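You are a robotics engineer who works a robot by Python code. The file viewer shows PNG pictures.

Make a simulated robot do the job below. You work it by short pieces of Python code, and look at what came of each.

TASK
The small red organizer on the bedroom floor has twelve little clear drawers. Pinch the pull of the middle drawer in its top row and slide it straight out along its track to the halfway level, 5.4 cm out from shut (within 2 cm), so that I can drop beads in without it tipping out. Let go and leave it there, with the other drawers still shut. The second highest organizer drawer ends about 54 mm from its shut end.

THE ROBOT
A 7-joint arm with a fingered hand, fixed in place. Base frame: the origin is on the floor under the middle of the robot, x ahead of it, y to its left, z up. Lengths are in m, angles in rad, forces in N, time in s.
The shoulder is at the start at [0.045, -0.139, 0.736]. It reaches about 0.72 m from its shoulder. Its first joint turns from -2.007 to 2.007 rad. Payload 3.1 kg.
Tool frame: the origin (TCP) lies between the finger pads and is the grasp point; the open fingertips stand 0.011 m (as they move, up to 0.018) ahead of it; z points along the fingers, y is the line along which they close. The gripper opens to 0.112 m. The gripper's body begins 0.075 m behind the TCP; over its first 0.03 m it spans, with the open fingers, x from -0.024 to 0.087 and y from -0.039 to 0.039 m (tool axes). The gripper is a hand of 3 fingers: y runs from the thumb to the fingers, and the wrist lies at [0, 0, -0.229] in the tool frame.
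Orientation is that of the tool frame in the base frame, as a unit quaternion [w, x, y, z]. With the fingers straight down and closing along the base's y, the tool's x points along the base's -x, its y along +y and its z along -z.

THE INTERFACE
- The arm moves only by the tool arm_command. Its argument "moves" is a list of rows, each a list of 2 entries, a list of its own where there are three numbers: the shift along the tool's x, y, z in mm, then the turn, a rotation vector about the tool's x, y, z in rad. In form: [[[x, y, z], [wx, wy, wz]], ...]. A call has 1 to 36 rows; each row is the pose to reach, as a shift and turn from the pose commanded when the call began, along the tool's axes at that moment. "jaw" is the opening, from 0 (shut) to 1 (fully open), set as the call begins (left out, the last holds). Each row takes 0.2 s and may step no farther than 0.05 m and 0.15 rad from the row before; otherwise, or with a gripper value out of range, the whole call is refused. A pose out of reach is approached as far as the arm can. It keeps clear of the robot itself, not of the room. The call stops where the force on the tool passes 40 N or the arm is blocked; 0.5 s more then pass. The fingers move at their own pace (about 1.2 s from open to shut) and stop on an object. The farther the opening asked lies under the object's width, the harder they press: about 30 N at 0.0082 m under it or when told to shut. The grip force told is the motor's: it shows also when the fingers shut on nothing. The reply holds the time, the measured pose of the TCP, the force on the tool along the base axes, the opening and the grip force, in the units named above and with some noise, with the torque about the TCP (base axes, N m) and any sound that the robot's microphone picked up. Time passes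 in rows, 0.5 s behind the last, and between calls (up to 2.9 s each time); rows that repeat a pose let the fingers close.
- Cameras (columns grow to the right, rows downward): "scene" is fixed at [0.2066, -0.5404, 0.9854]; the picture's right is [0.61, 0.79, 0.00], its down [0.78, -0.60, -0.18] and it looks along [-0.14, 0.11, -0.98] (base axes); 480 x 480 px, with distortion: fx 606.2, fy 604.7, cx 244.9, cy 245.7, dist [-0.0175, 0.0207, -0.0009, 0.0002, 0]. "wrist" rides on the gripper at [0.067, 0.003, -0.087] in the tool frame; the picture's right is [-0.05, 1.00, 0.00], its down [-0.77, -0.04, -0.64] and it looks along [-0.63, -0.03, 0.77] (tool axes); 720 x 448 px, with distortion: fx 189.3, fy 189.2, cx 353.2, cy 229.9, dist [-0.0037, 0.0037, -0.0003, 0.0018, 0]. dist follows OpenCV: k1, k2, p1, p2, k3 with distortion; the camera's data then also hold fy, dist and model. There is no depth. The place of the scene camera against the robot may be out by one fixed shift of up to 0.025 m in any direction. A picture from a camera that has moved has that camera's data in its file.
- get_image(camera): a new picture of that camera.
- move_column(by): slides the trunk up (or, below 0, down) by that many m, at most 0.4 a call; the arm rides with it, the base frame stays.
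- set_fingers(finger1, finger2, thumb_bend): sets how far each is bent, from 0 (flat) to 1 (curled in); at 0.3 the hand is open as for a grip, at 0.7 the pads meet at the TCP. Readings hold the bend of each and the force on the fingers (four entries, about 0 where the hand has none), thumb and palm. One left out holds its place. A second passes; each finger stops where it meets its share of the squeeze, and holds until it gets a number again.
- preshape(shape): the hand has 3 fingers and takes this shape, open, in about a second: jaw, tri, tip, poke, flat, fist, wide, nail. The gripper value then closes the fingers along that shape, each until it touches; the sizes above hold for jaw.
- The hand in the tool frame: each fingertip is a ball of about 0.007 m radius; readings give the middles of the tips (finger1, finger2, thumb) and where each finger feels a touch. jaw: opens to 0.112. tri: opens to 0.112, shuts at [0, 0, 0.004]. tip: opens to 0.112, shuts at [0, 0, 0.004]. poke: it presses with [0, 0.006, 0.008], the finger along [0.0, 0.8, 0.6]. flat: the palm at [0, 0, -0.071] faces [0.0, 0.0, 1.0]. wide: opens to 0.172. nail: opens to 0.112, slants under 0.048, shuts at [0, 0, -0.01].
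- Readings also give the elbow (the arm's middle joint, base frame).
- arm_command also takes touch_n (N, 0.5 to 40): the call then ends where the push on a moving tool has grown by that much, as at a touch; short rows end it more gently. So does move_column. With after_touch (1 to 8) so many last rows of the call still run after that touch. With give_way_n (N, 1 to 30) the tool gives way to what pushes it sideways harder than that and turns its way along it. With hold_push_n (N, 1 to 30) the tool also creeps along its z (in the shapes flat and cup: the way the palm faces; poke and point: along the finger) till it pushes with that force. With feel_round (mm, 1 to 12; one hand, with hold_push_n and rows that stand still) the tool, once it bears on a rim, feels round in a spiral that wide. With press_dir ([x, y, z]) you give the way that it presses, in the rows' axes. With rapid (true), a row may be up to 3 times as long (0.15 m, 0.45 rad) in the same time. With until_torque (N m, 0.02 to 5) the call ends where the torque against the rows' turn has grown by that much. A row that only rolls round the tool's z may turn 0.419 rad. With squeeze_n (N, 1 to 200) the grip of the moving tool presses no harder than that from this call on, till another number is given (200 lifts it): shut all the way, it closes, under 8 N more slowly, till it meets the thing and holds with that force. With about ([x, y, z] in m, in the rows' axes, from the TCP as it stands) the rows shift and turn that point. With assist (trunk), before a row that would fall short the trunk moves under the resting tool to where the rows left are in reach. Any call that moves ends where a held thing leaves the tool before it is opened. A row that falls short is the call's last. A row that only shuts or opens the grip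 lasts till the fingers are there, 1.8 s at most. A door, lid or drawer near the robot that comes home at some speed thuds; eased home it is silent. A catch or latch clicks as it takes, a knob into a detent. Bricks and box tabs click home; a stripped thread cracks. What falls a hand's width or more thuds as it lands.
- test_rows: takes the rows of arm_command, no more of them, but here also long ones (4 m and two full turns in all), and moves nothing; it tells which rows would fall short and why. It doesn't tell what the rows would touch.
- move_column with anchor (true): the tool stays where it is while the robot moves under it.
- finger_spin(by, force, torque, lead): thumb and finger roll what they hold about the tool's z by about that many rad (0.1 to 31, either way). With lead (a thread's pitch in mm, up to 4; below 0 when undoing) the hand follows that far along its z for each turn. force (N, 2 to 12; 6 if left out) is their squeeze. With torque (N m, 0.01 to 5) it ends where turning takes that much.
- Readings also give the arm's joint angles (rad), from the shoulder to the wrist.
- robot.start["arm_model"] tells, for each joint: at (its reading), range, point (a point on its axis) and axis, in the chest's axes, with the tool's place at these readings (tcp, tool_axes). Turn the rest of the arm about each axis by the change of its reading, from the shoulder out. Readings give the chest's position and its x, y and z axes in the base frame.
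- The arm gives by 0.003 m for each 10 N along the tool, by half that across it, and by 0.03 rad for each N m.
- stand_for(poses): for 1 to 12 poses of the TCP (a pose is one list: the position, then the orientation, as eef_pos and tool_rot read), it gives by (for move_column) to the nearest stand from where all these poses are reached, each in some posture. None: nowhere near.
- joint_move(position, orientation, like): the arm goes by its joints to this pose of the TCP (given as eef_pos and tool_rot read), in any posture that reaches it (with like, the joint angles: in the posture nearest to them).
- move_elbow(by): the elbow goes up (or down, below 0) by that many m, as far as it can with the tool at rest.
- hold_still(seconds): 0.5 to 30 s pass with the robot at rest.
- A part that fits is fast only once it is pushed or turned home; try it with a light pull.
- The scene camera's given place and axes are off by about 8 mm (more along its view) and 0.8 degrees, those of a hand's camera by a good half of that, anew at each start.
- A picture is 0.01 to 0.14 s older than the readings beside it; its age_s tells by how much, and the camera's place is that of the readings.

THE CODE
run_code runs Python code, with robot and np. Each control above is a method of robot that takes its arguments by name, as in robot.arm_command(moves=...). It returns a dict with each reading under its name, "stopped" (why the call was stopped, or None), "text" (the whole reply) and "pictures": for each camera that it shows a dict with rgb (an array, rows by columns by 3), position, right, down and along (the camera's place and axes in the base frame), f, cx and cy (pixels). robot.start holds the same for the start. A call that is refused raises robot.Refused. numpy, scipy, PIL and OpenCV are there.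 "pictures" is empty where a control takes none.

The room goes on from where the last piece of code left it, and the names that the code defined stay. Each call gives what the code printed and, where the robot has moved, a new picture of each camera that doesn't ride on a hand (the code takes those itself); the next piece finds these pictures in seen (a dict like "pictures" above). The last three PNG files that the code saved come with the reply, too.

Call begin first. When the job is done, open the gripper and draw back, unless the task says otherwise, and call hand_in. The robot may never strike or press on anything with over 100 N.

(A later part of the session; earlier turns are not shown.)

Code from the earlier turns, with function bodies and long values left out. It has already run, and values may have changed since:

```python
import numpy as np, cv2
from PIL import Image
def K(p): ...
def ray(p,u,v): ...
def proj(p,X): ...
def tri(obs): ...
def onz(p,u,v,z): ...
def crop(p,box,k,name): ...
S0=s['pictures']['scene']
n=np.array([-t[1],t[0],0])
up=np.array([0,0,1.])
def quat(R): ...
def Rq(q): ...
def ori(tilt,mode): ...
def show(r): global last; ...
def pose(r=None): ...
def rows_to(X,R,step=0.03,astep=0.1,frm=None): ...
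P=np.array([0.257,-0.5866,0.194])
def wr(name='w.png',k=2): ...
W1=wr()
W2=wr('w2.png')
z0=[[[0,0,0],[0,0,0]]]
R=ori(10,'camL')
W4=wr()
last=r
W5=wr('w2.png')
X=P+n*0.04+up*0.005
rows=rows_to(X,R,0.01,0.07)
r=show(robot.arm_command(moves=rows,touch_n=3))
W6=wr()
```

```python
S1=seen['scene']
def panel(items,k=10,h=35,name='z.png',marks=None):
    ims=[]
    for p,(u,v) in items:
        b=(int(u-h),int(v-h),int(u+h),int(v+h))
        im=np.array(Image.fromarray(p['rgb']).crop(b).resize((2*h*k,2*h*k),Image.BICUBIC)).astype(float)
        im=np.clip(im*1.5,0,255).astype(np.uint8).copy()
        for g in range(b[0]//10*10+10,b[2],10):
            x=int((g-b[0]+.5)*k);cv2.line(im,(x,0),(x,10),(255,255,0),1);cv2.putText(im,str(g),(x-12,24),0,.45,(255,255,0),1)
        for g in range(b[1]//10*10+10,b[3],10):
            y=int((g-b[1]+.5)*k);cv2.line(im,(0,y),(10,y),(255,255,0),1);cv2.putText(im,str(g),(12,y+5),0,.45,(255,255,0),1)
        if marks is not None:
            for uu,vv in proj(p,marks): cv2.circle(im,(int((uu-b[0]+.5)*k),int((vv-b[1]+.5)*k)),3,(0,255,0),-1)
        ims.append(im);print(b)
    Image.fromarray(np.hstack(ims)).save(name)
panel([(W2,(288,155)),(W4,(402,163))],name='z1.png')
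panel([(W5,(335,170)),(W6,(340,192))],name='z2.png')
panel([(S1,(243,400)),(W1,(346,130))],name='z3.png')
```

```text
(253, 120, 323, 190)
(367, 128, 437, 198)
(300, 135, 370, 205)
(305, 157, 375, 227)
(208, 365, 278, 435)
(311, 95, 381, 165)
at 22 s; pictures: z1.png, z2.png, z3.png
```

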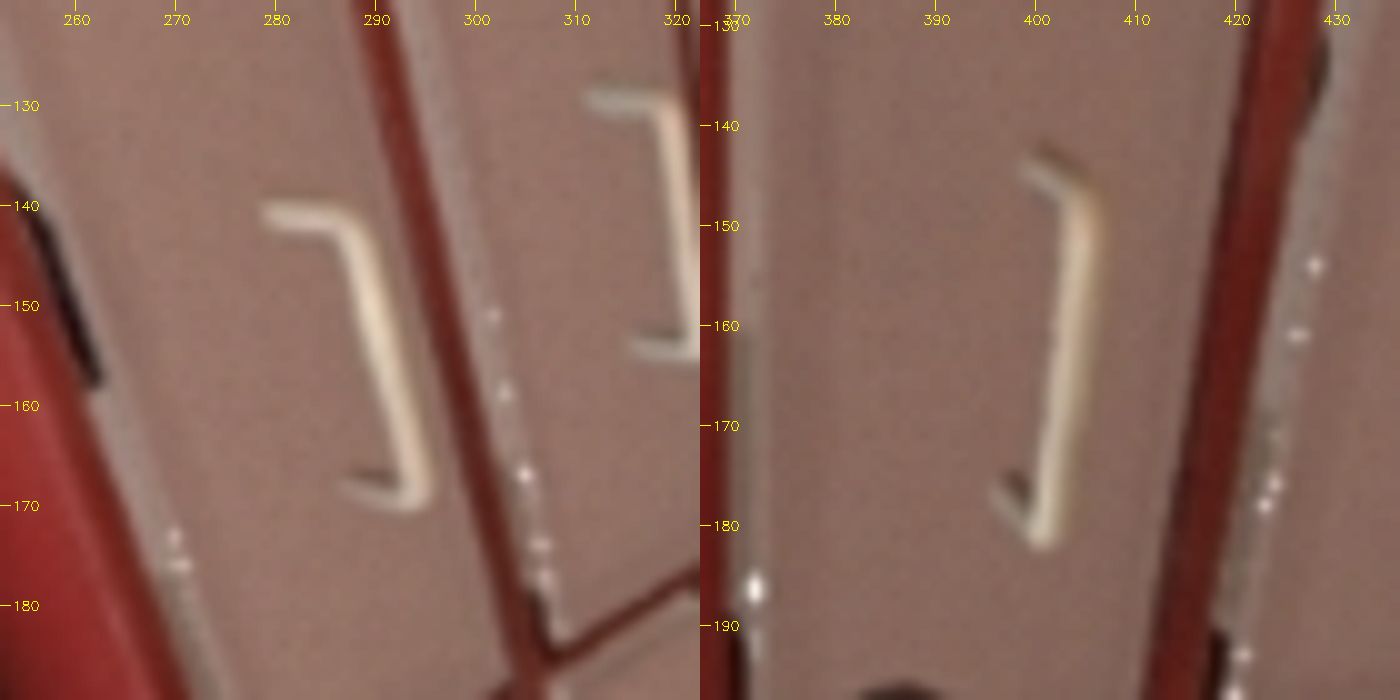

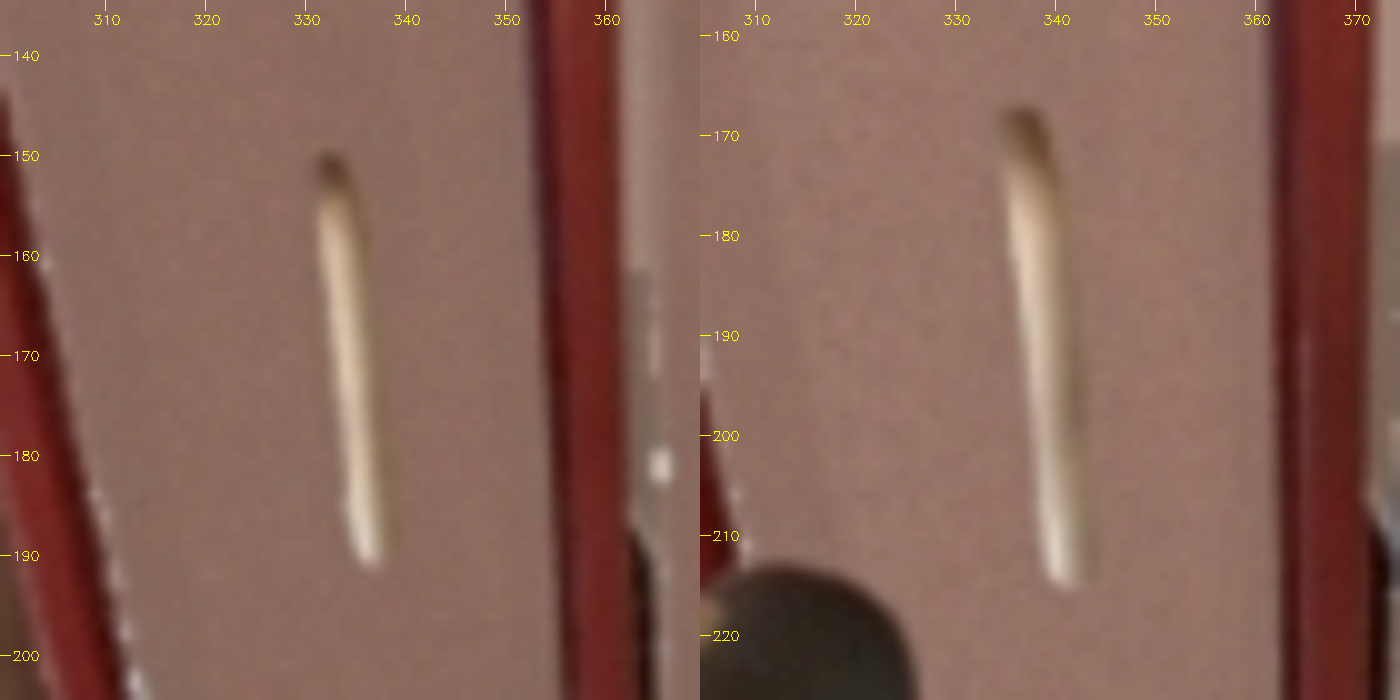

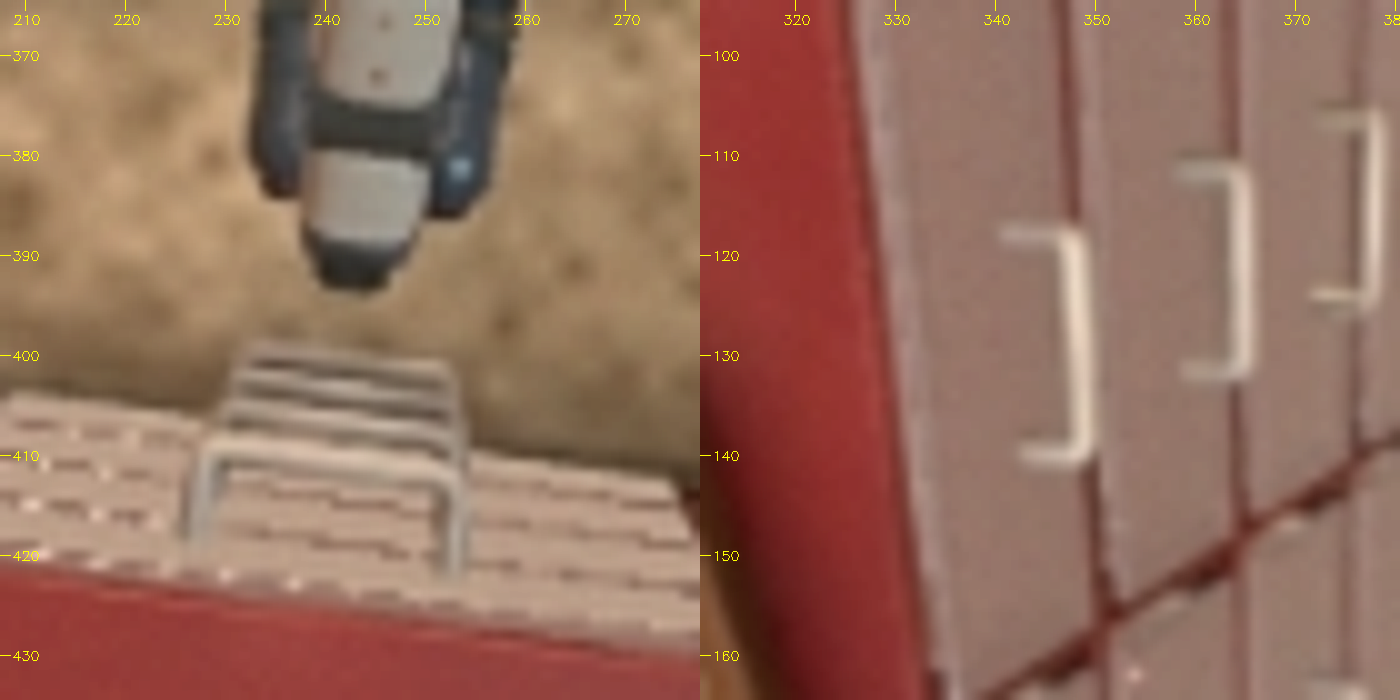

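```python
A,e=tri([(W1,347.7,118),(W2,287.3,141.3),(W4,404.8,147.5),(W5,333,153.5),(W6,337.3,172)]);print('A',A,e)
B,e=tri([(W1,348.8,140),(W2,294.5,169.3),(W4,400.8,181.5),(W5,336.6,190.3),(W6,341,214)]);print('B',B,e)
A0,e=tri([(W1,341,117.8),(W2,279.3,140.5),(W4,399.7,143.7)]);print('A0',A0,e)
B0,e=tri([(W1,343,139.6),(W2,287.3,167.5),(W4,397,176)]);print('B0',B0,e)
print('width',np.linalg.norm(B-A),'dir',(B-A)/np.linalg.norm(B-A),'standoff',(A-A0)@n,(B-B0)@n)
M=(A+B)/2;print('mid',M)
X0,R0=pose();print('in tool',R0.T@(M-X0))
tips=np.array([X0+R0@np.array(f) for f in last['fingertips']])
print('scene: ',tri([(S1,228,408.7),(W5,333,153.5),(W6,337.3,172)]),tri([(S1,253.7,412),(W5,336.6,190.3),(W6,341,214)]))
# grid crossings for the face direction
g1,e1=tri([(W4,865/2,183/2),(W5,713/2,196/2),(W6,736/2,208/2),(W2,570/2,193/2)])
g2,e2=tri([(W5,721/2,424/2),(W6,736/2,476/2),(W2,614/2,379/2)])
print(g1,e1,g2,e2,(g2-g1)/np.linalg.norm(g2-g1))
print('face dir from scene, top edge',onz(S0,100,406,.224),onz(S0,383,445,.224))
d=onz(S0,383,445,.224)-onz(S0,100,406,.224);print(d/np.linalg.norm(d))
panel([(W6,(350,215))],k=8,h=55,name='z1.png',marks=np.vstack([tips,A,B,A0,B0]))
panel([(S1,(243,400))],name='z2.png',marks=np.vstack([tips,A,B,A0,B0]))
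```

```text
A [ 0.2473 -0.5984  0.2013] [0.0015, 0.0019, 0.002, 0.0017, 0.0018]
B [ 0.2694 -0.5746  0.202 ] [0.0029, 0.0011, 0.0015, 0.0011, 0.0013]
A0 [ 0.2567 -0.6067  0.2011] [0.0021, 0.0012, 0.001]
B0 [ 0.2785 -0.5837  0.2009] [0.002, 0.0009, 0.0012]
width 0.03259506832009576 dir [0.6807 0.7322 0.0217] standoff 0.012478569990505861 0.01284573956002471
mid [ 0.2583 -0.5865  0.2016]
in tool [-0.0016 -0.0098  0.039 ]
scene:  (array([ 0.2447, -0.5979,  0.2015]), [0.0011, 0.0013, 0.0014]) (array([ 0.2679, -0.5739,  0.2022]), [0.0001, 0.0012, 0.0012])
[ 0.2296 -0.6339  0.1768] [0.0007, 0.0014, 0.0014, 0.0003] [ 0.3063 -0.5547  0.1771] [0.0025, 0.0015, 0.0015] [0.6961 0.718  0.0022]
face dir from scene, top edge [ 0.1464 -0.7173  0.224 ] [ 0.3922 -0.4728  0.224 ]
[0.7089 0.7053 0.    ]
(295, 160, 405, 270)
(208, 365, 278, 435)
at 22 s; pictures: z1.png, z2.png
```

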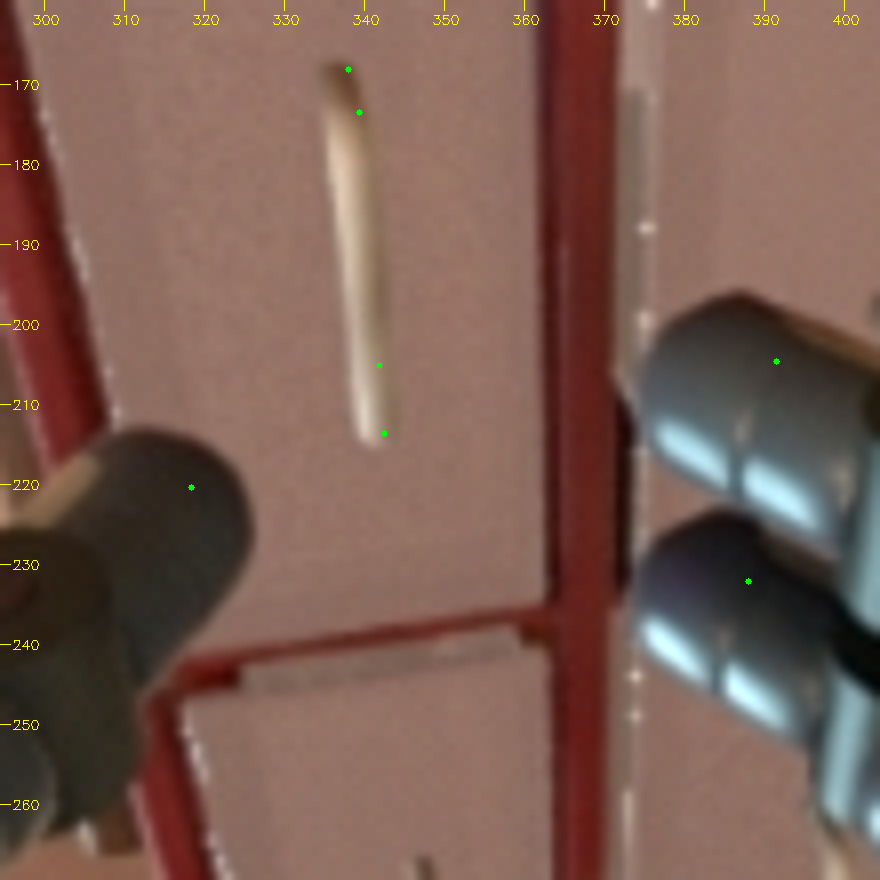

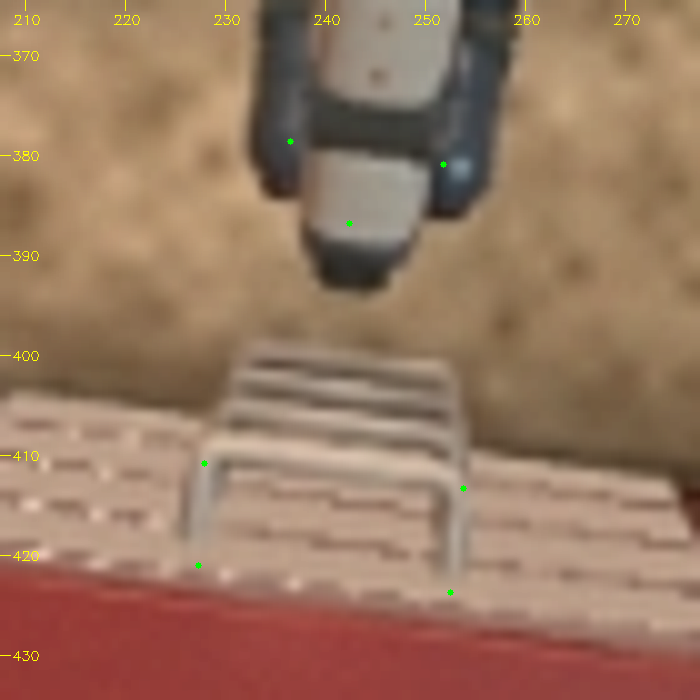

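```python
a=np.radians(45.2);t=np.array([np.cos(a),np.sin(a),0]);n=np.array([-t[1],t[0],0])
G=np.array([0.2573,-0.5860,0.200])
R=ori(3,'camL')
rows=rows_to(G+n*0.022,R,0.005,0.03)
print(robot.test_rows(moves=rows+rows_to(G,R)[-1:]+rows_to(G+n*0.055,R)[-1:]+rows_to(G+n*0.09,R)[-1:])['text'])
r=show(robot.arm_command(moves=rows,touch_n=3))
W7=wr()
S2=robot.get_image(camera='scene')['pictures']['scene']
X0,R0=pose();tips=np.array([X0+R0@np.array(f) for f in last['fingertips']])
panel([(W7,(350,215)),(S2,(243,400))],k=7,h=55,name='z1.png',marks=np.vstack([tips,A,B,A0,B0]))
```

```text
every row is in reach
fingertips at the last pose, as now bent (base frame): [[0.189, -0.532, 0.18], [0.203, -0.518, 0.18], [0.197, -0.526, 0.223]]
time: 23.8
eef_pos: [0.2428, -0.571, 0.1991]
tool_rot: [0.261, -0.28, 0.669, -0.637]
ft_force: [0.0, 0.4, 0.3]
moment: [-0.02, 0.03, 0.02]
grip_width: 0.0275
grasp_force: 0.1
shape: tip
bend: [0.6, 0.6, 0.6]
finger forces: [0.0, 0.0, 0.0, 0.0, 0.1, 0.0]
fingertips: [[0.0098, 0.0213, 0.0047], [-0.0104, 0.0208, 0.0047], [0.0008, -0.0215, 0.0047]]
joint angles: [0.442, 1.426, 1.691, 0.963, 1.986, 1.304, 0.435]
elbow: [0.1206, -0.2834, 0.3959]
joints allow a turn about the tool's z of: [2.967, -3.84]
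trunk travel left (down, up): [-0.038, 0.952]
chest position: [-0.0003, -0.0002, 0.4593]
chest axes: [[1.0, 0.0, -0.0001], [0.0, 1.0, 0.0012], [0.0001, -0.0012, 1.0]]
(295, 160, 405, 270)
(188, 345, 298, 455)
at 24 s; pictures: scene, w.png, z1.png
```

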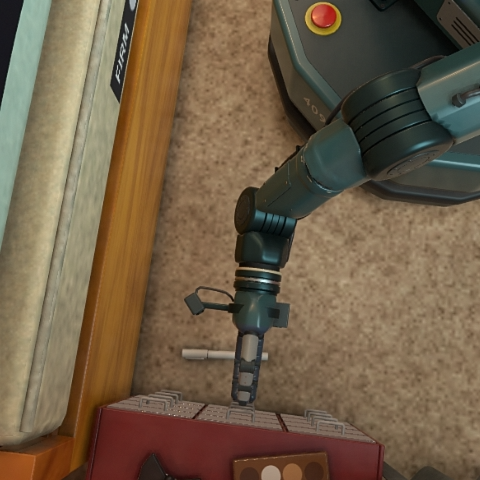

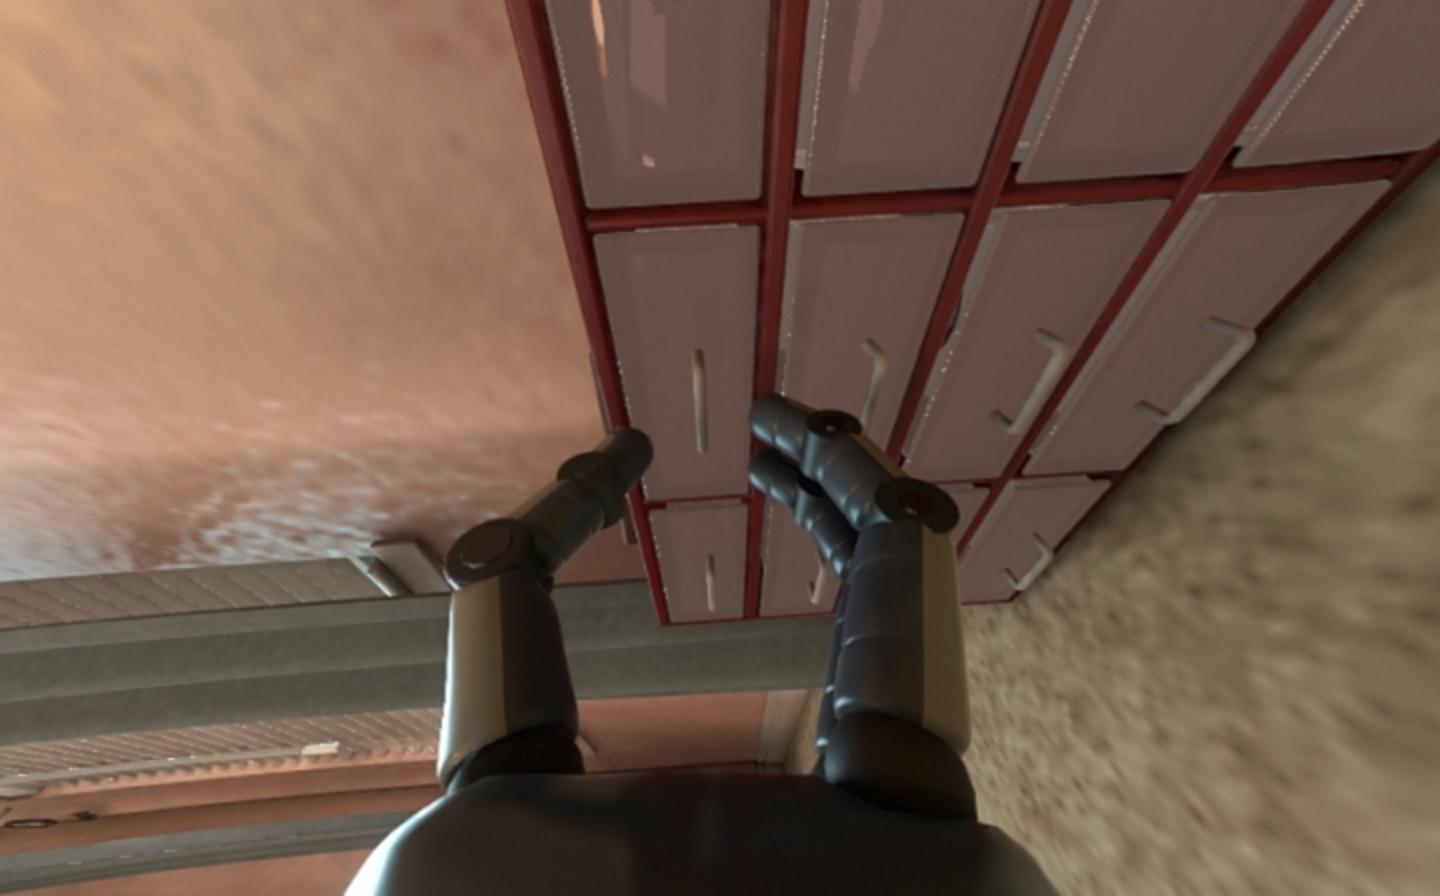

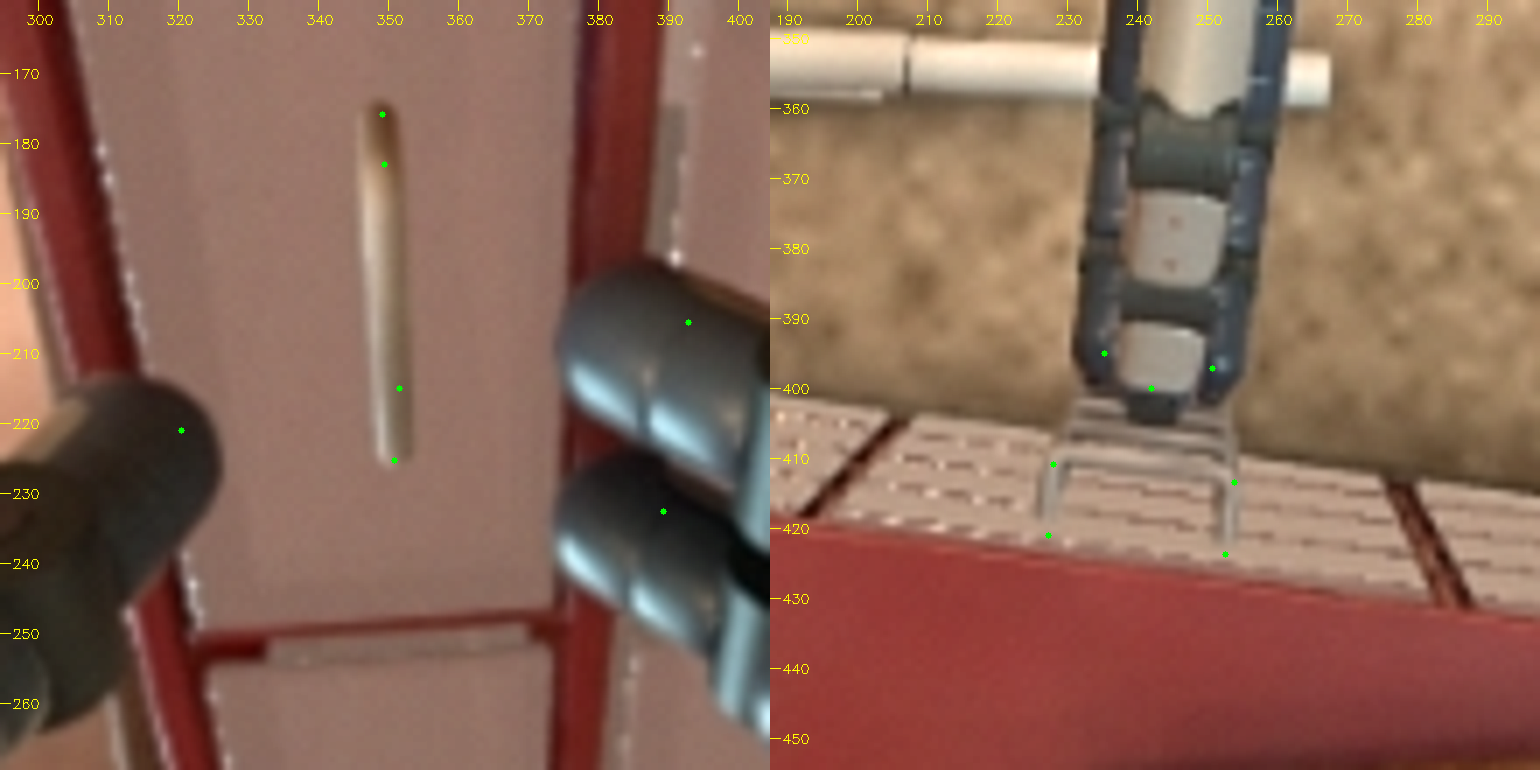

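```python
print('bar by scene',onz(S0,240.9,410.4,0.2))
rows=rows_to(G+n*0.002,R,0.003,0.03)
r=show(robot.arm_command(moves=rows,touch_n=2.5,jaw=0.17))
W8=wr()
S3=robot.get_image(camera='scene')['pictures']['scene']
X0,R0=pose();tips=np.array([X0+R0@np.array(f) for f in last['fingertips']]);print((tips-G)@np.stack([t,n,up],1))
panel([(W8,(350,215)),(S3,(243,400))],k=7,h=55,name='z1.png')
```

```text
bar by scene [ 0.2568 -0.5854  0.2   ]
time: 25.5
eef_pos: [0.2547, -0.5838, 0.2014]
tool_rot: [0.266, -0.28, 0.669, -0.635]
ft_force: [0.2, 0.2, 0.2]
moment: [-0.02, -0.01, 0.01]
grip_width: 0.0189
grasp_force: 0.1
shape: tip
bend: [0.64, 0.64, 0.63]
finger forces: [0.0, 0.0, 0.0, 0.0, 0.0, 0.0]
fingertips: [[0.0106, 0.0155, 0.0054], [-0.0101, 0.0159, 0.0057], [-0.0003, -0.0175, 0.003]]
joint angles: [0.476, 1.346, 1.707, 0.915, 2.012, 1.271, 0.466]
elbow: [0.1267, -0.2855, 0.3959]
joints allow a turn about the tool's z of: [2.793, -3.84]
trunk travel left (down, up): [-0.038, 0.952]
chest position: [-0.0002, -0.0003, 0.4593]
chest axes: [[1.0, 0.0, -0.0001], [0.0, 1.0, 0.0013], [0.0001, -0.0013, 1.0]]
[[-0.0108 -0.0012 -0.0144]
 [ 0.0099 -0.0014 -0.0148]
 [ 0.     -0.0005  0.0187]]
(295, 160, 405, 270)
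(188, 345, 298, 455)
at 26 s; pictures: scene, w.png, z1.png
```

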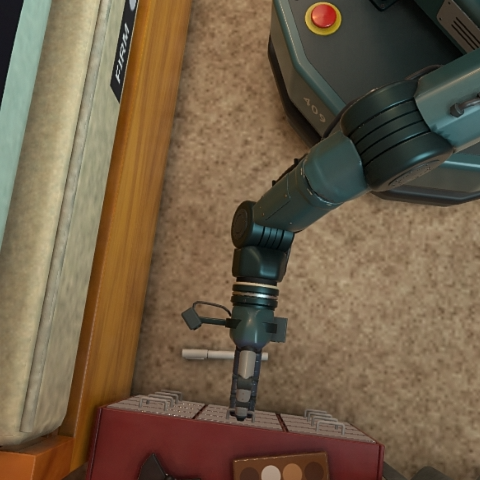

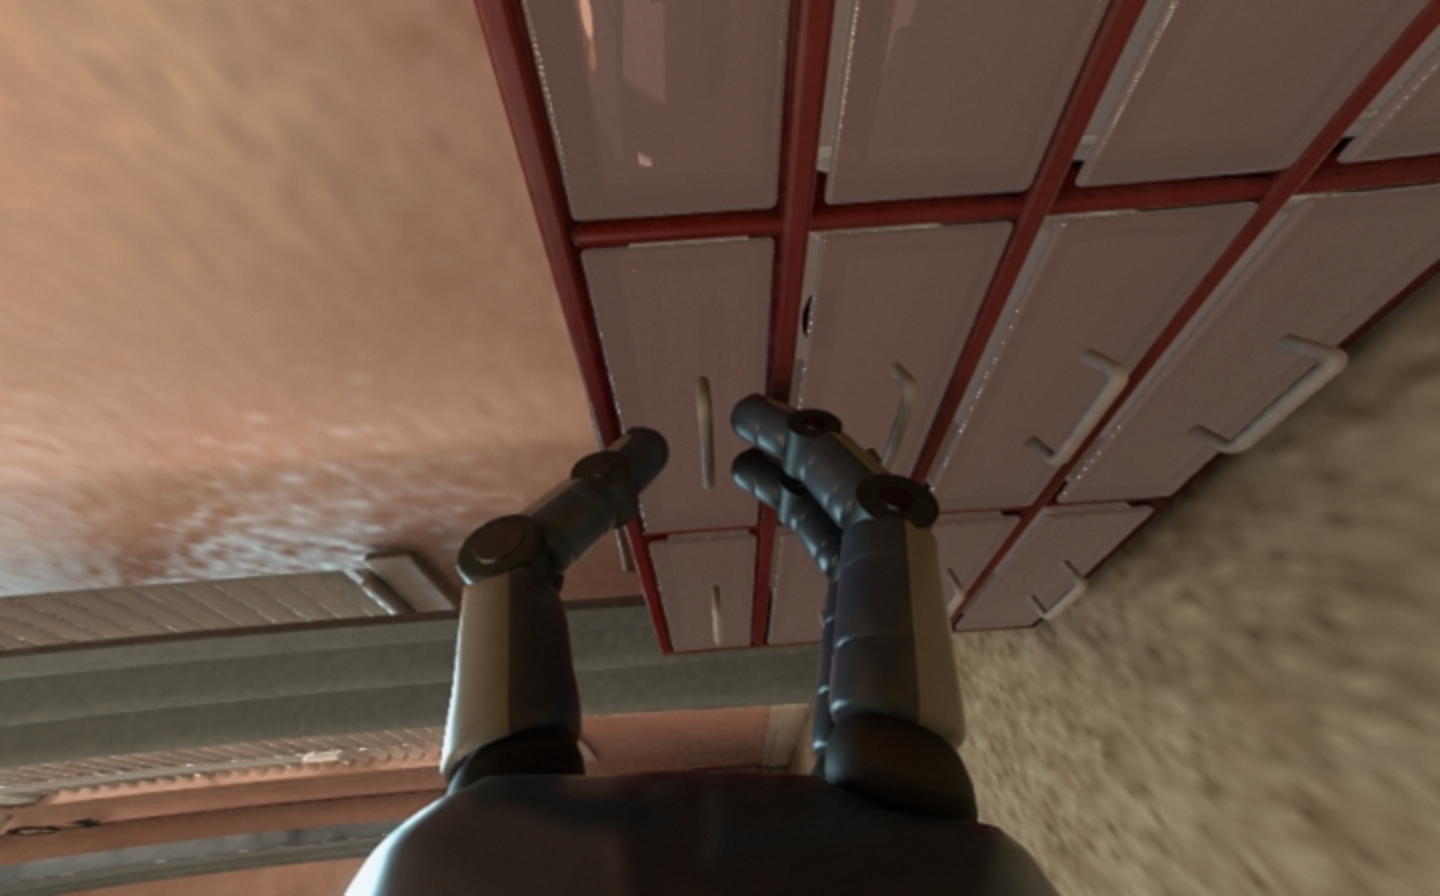

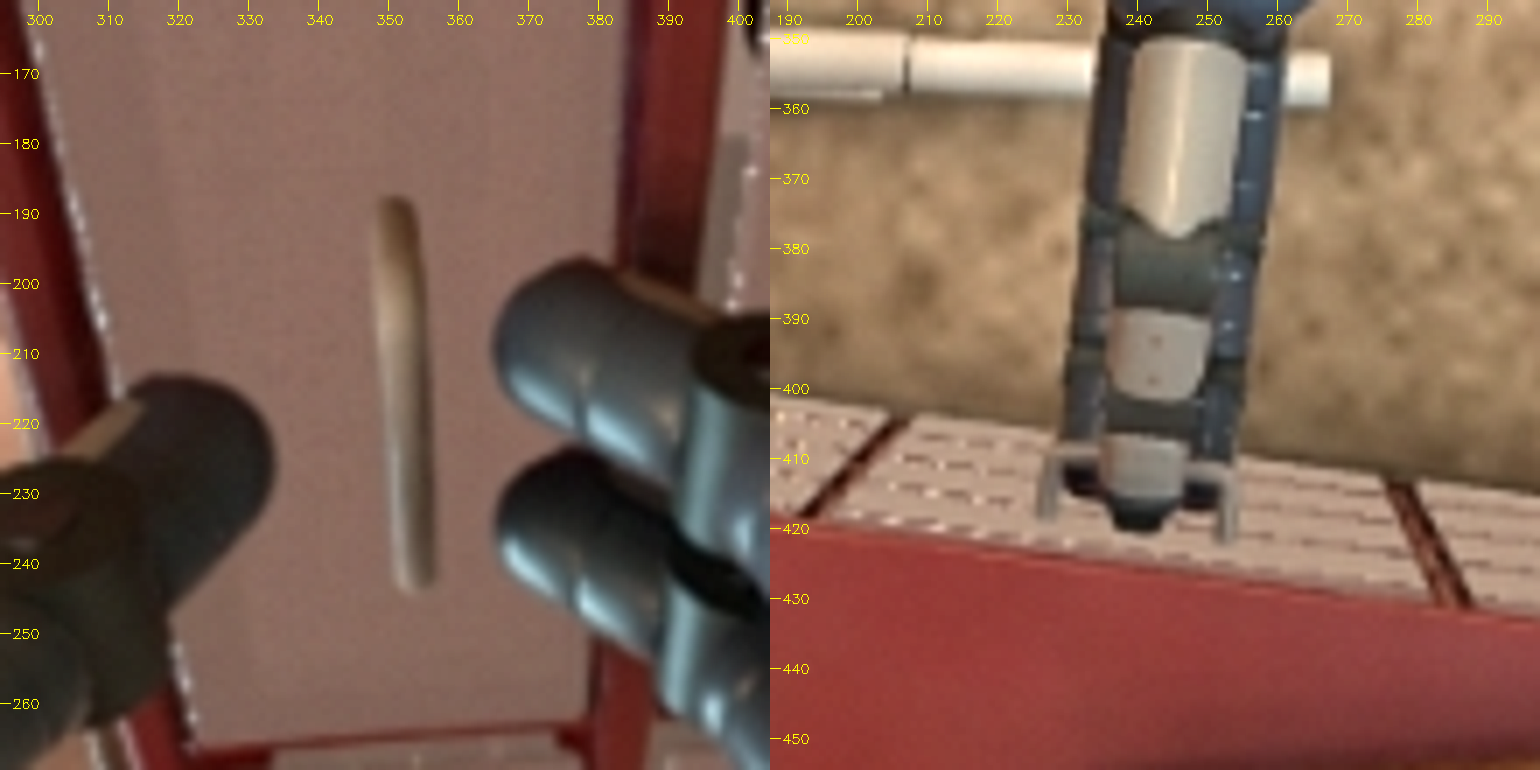

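```python
r=robot.arm_command(moves=[[[0,1.5,1.0],[0,0,0]]]*2,touch_n=2.5);print(r['eef_pos'],r['stopped'],r['ft_force'])
r=show(robot.arm_command(moves=z0*6,jaw=0.0,squeeze_n=12))
W9=wr()
S4=robot.get_image(camera='scene')['pictures']['scene']
X0,R0=pose();tips=np.array([X0+R0@np.array(f) for f in last['fingertips']]);print((tips-G)@np.stack([t,n,up],1))
panel([(W9,(350,215)),(S4,(243,400))],k=7,h=55,name='z1.png')
```

```text
[0.2563, -0.5848, 0.1987] None [-0.2, -0.7, 0.1]
time: 28.5
eef_pos: [0.2552, -0.5844, 0.199]
tool_rot: [0.266, -0.28, 0.67, -0.634]
ft_force: [0.4, -0.8, -0.7]
mean force: [-0.05, -0.03, 0.03]
moment: [0.02, 0.01, -0.03]
grip_width: 0.0
grasp_force: 11.9
shape: tip
bend: [0.7, 0.71, 0.7]
finger forces: [5.5, 5.0, 0.1, 0.0, 9.2, 0.1]
fingertips: [[0.0101, 0.0058, 0.0043], [-0.0101, 0.0051, 0.0044], [0.0001, -0.0069, 0.0031]]
touch: [[0.0103, 0.0019, 0.0026], [-0.0104, 0.0018, 0.0023], [-0.0003, -0.0021, 0.0014]]
joint angles: [0.482, 1.339, 1.712, 0.909, 2.014, 1.271, 0.466]
elbow: [0.1269, -0.2867, 0.3883]
joints allow a turn about the tool's z of: [2.793, -3.84]
trunk travel left (down, up): [-0.038, 0.952]
chest position: [-0.0002, -0.0004, 0.4593]
chest axes: [[1.0, 0.0, -0.0002], [0.0, 1.0, 0.0015], [0.0002, -0.0015, 1.0]]
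[[-0.0104 -0.0014 -0.007 ]
 [ 0.0098 -0.0015 -0.0063]
 [-0.0004 -0.0009  0.0057]]
(295, 160, 405, 270)
(188, 345, 298, 455)
at 29 s; pictures: scene, w.png, z1.png
```

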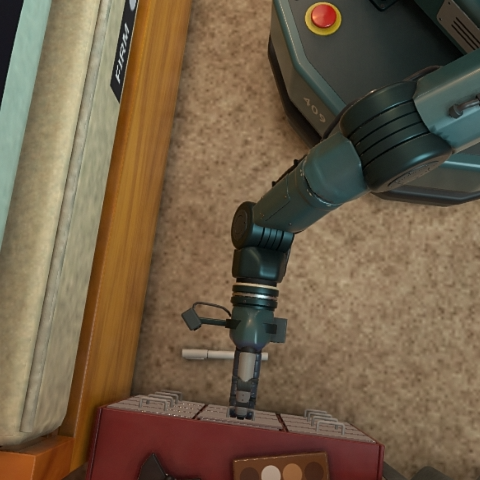

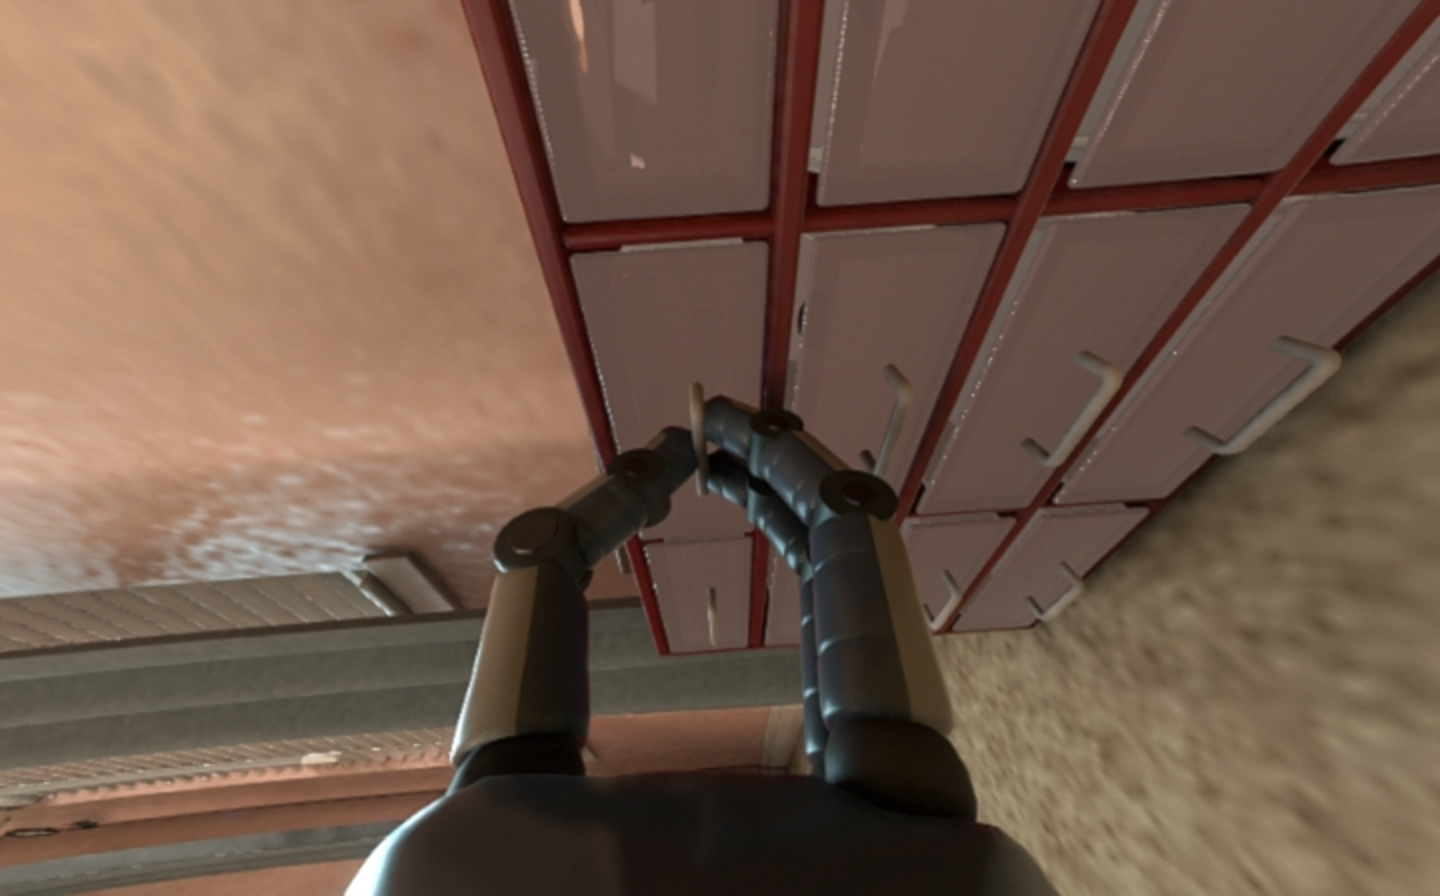

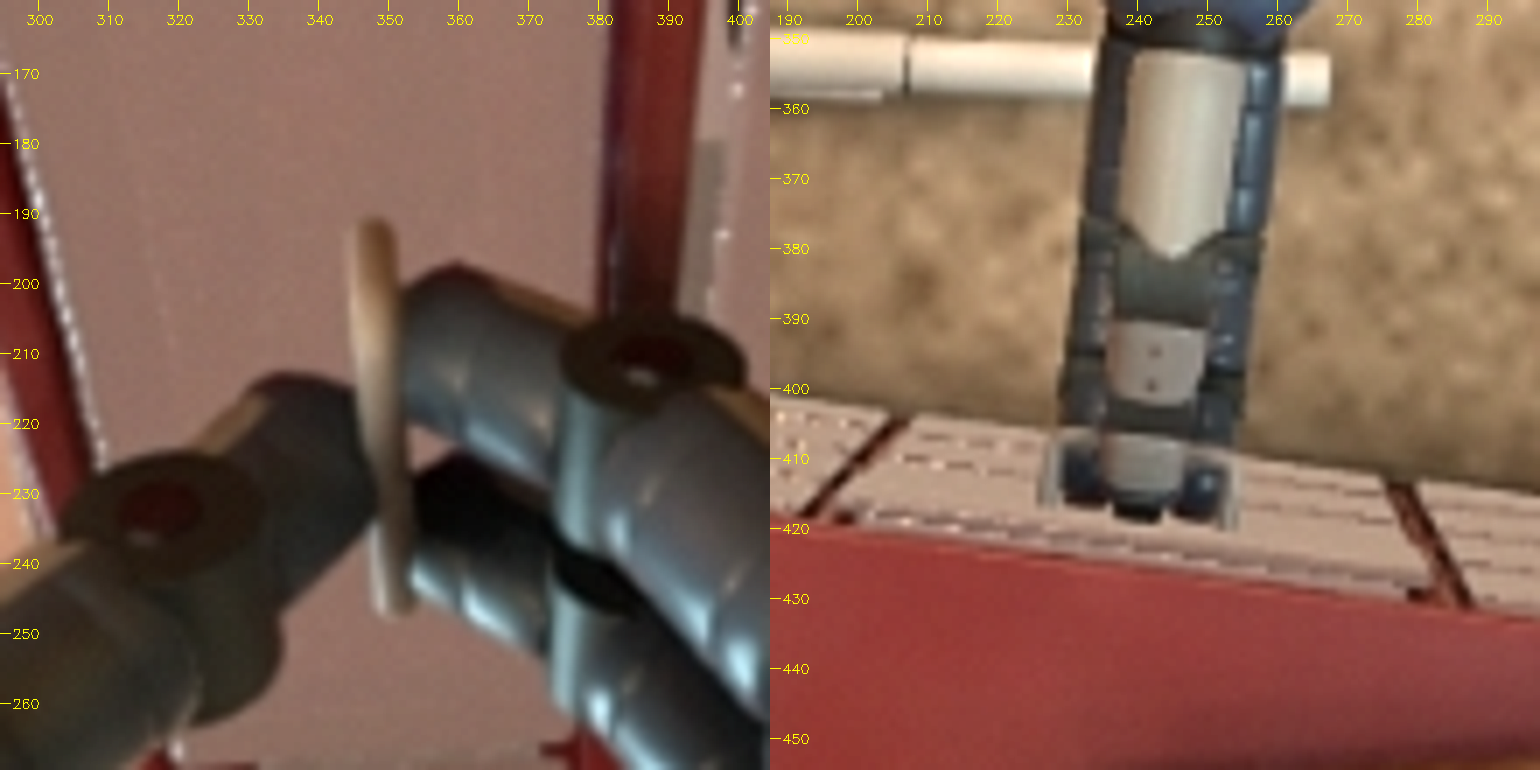

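```python
Xg,Rg=pose()
def slide(d,step=0.003,**kw):
    X0,R0=pose();v=R0.T@n*d*1000;N=int(np.ceil(abs(d)/step))
    return robot.arm_command(moves=[[list(map(float,v*i/N)),[0,0,0]] for i in range(1,N+1)]+[[list(map(float,v)),[0,0,0]]]*2,**kw)
r=show(slide(0.02,0.002,touch_n=7))
print('moved',(pose()[0]-Xg)@np.stack([t,n,up],1))
W10=wr()
S5=robot.get_image(camera='scene')['pictures']['scene']
crop(S5,(80,340,400,480),5,'s.png')
```

```text
time: 31.1
eef_pos: [0.2417, -0.5707, 0.2003]
tool_rot: [0.266, -0.28, 0.67, -0.634]
ft_force: [0.1, -1.1, -0.4]
mean force: [-0.94, -0.47, 0.11]
moment: [0.02, -0.03, -0.03]
grip_width: 0.0
grasp_force: 11.7
shape: tip
bend: [0.7, 0.7, 0.7]
finger forces: [7.9, 6.0, 0.0, 0.2, 9.7, 0.0]
fingertips: [[0.0101, 0.0058, 0.0043], [-0.0103, 0.006, 0.0043], [0.0002, -0.0057, 0.0022]]
touch: [[0.01, 0.0035, 0.0041], [-0.0106, 0.0025, 0.0033], [-0.0002, -0.0007, 0.0008]]
joint angles: [0.449, 1.419, 1.689, 0.967, 1.981, 1.306, 0.442]
elbow: [0.1196, -0.2798, 0.3982]
joints allow a turn about the tool's z of: [2.793, -3.84]
trunk travel left (down, up): [-0.038, 0.952]
chest position: [-0.0002, -0.0004, 0.4593]
chest axes: [[1.0, -0.0001, -0.0002], [0.0001, 1.0, 0.0015], [0.0002, -0.0015, 1.0]]
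moved [0.0002 0.0192 0.0013]
at 31 s; pictures: scene, w.png, s.png
```

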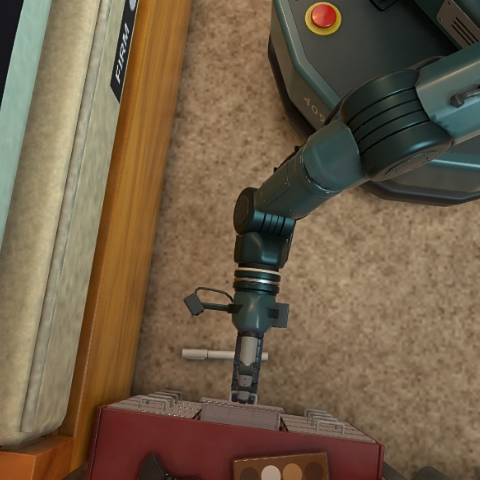

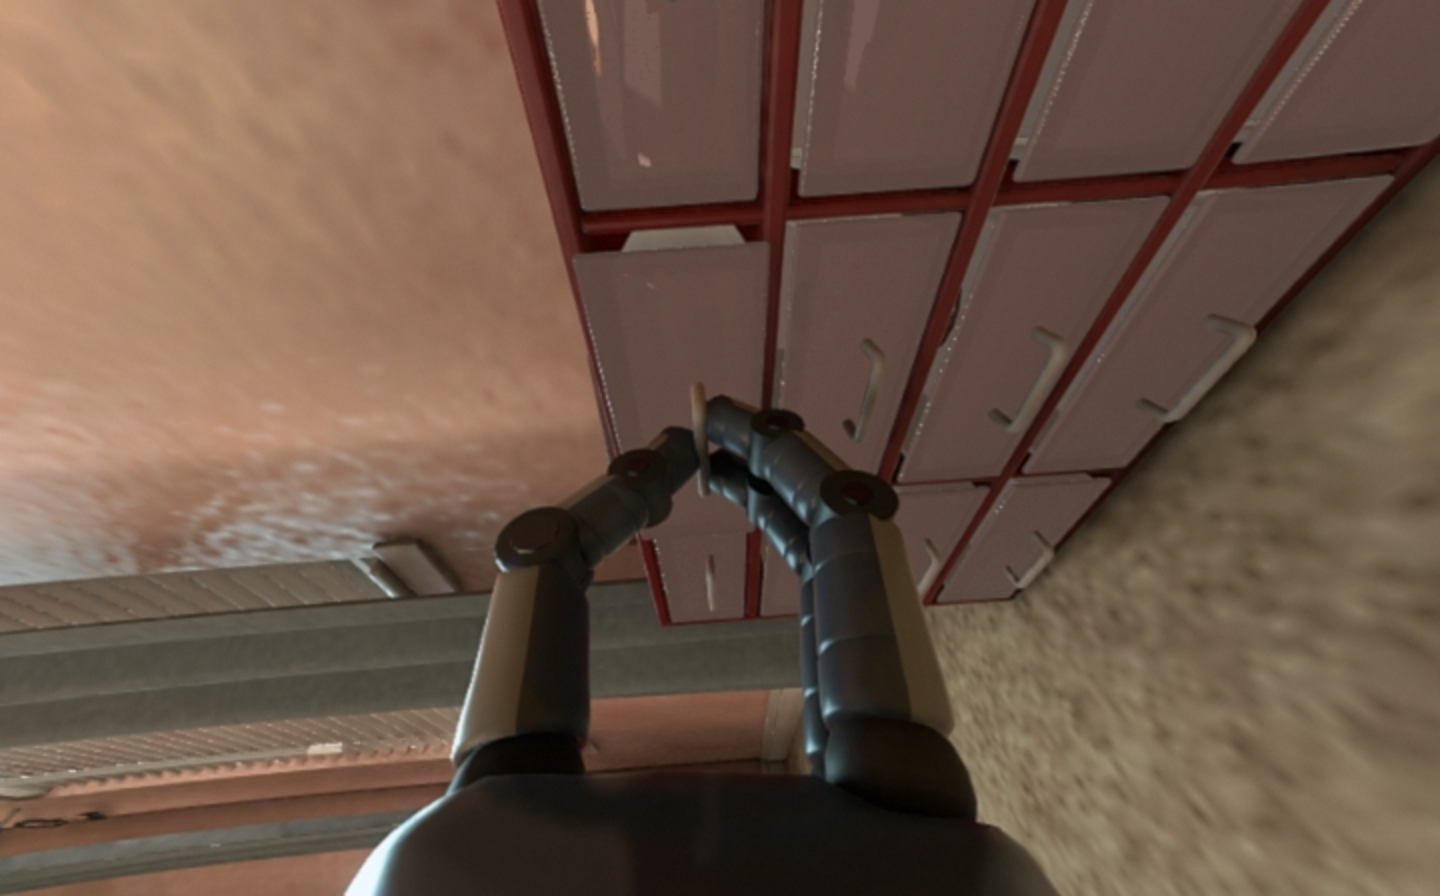

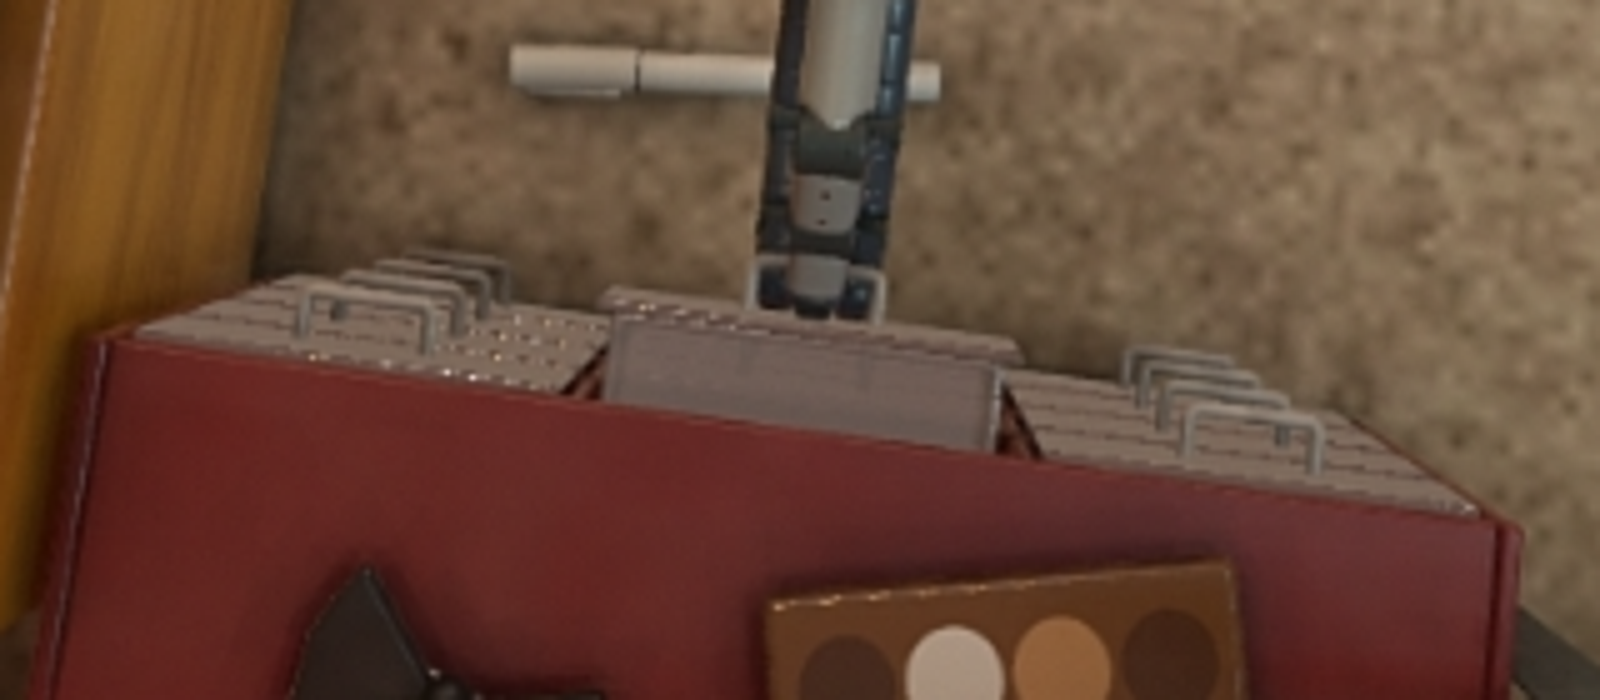

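```python
r=show(slide(0.032,0.002,touch_n=7))
print('moved',(pose()[0]-Xg)@np.stack([t,n,up],1))
W11=wr()
S6=robot.get_image(camera='scene')['pictures']['scene']
panel([(S0,(243,395)),(S6,(243,395))],k=7,h=55,name='z1.png',marks=np.vstack([A,B,A+n*0.054,B+n*0.054]))
```

```text
time: 34.9
eef_pos: [0.2179, -0.5482, 0.199]
tool_rot: [0.266, -0.28, 0.67, -0.634]
ft_force: [0.8, 0.1, -0.6]
mean force: [0.73, 0.58, 0.0]
moment: [0.02, 0.0, -0.02]
grip_width: 0.0
grasp_force: 11.7
shape: tip
bend: [0.7, 0.7, 0.7]
finger forces: [8.2, 6.3, 0.0, 0.1, 10.0, 0.0]
fingertips: [[0.0101, 0.0058, 0.0043], [-0.0096, 0.0063, 0.0043], [0.0006, -0.0063, 0.003]]
touch: [[0.0107, 0.0025, 0.0048], [-0.0093, 0.002, 0.0036], [0.0003, -0.0012, 0.0016]]
joint angles: [0.415, 1.534, 1.66, 1.051, 1.916, 1.358, 0.405]
elbow: [0.1033, -0.2725, 0.4026]
joints allow a turn about the tool's z of: [2.967, -3.84]
trunk travel left (down, up): [-0.038, 0.952]
chest position: [-0.0003, -0.0003, 0.4593]
chest axes: [[1.0, 0.0, -0.0001], [0.0, 1.0, 0.0013], [0.0001, -0.0013, 1.0]]
moved [-0.0006  0.052   0.    ]
(188, 340, 298, 450)
(188, 340, 298, 450)
at 35 s; pictures: scene, w.png, z1.png
```

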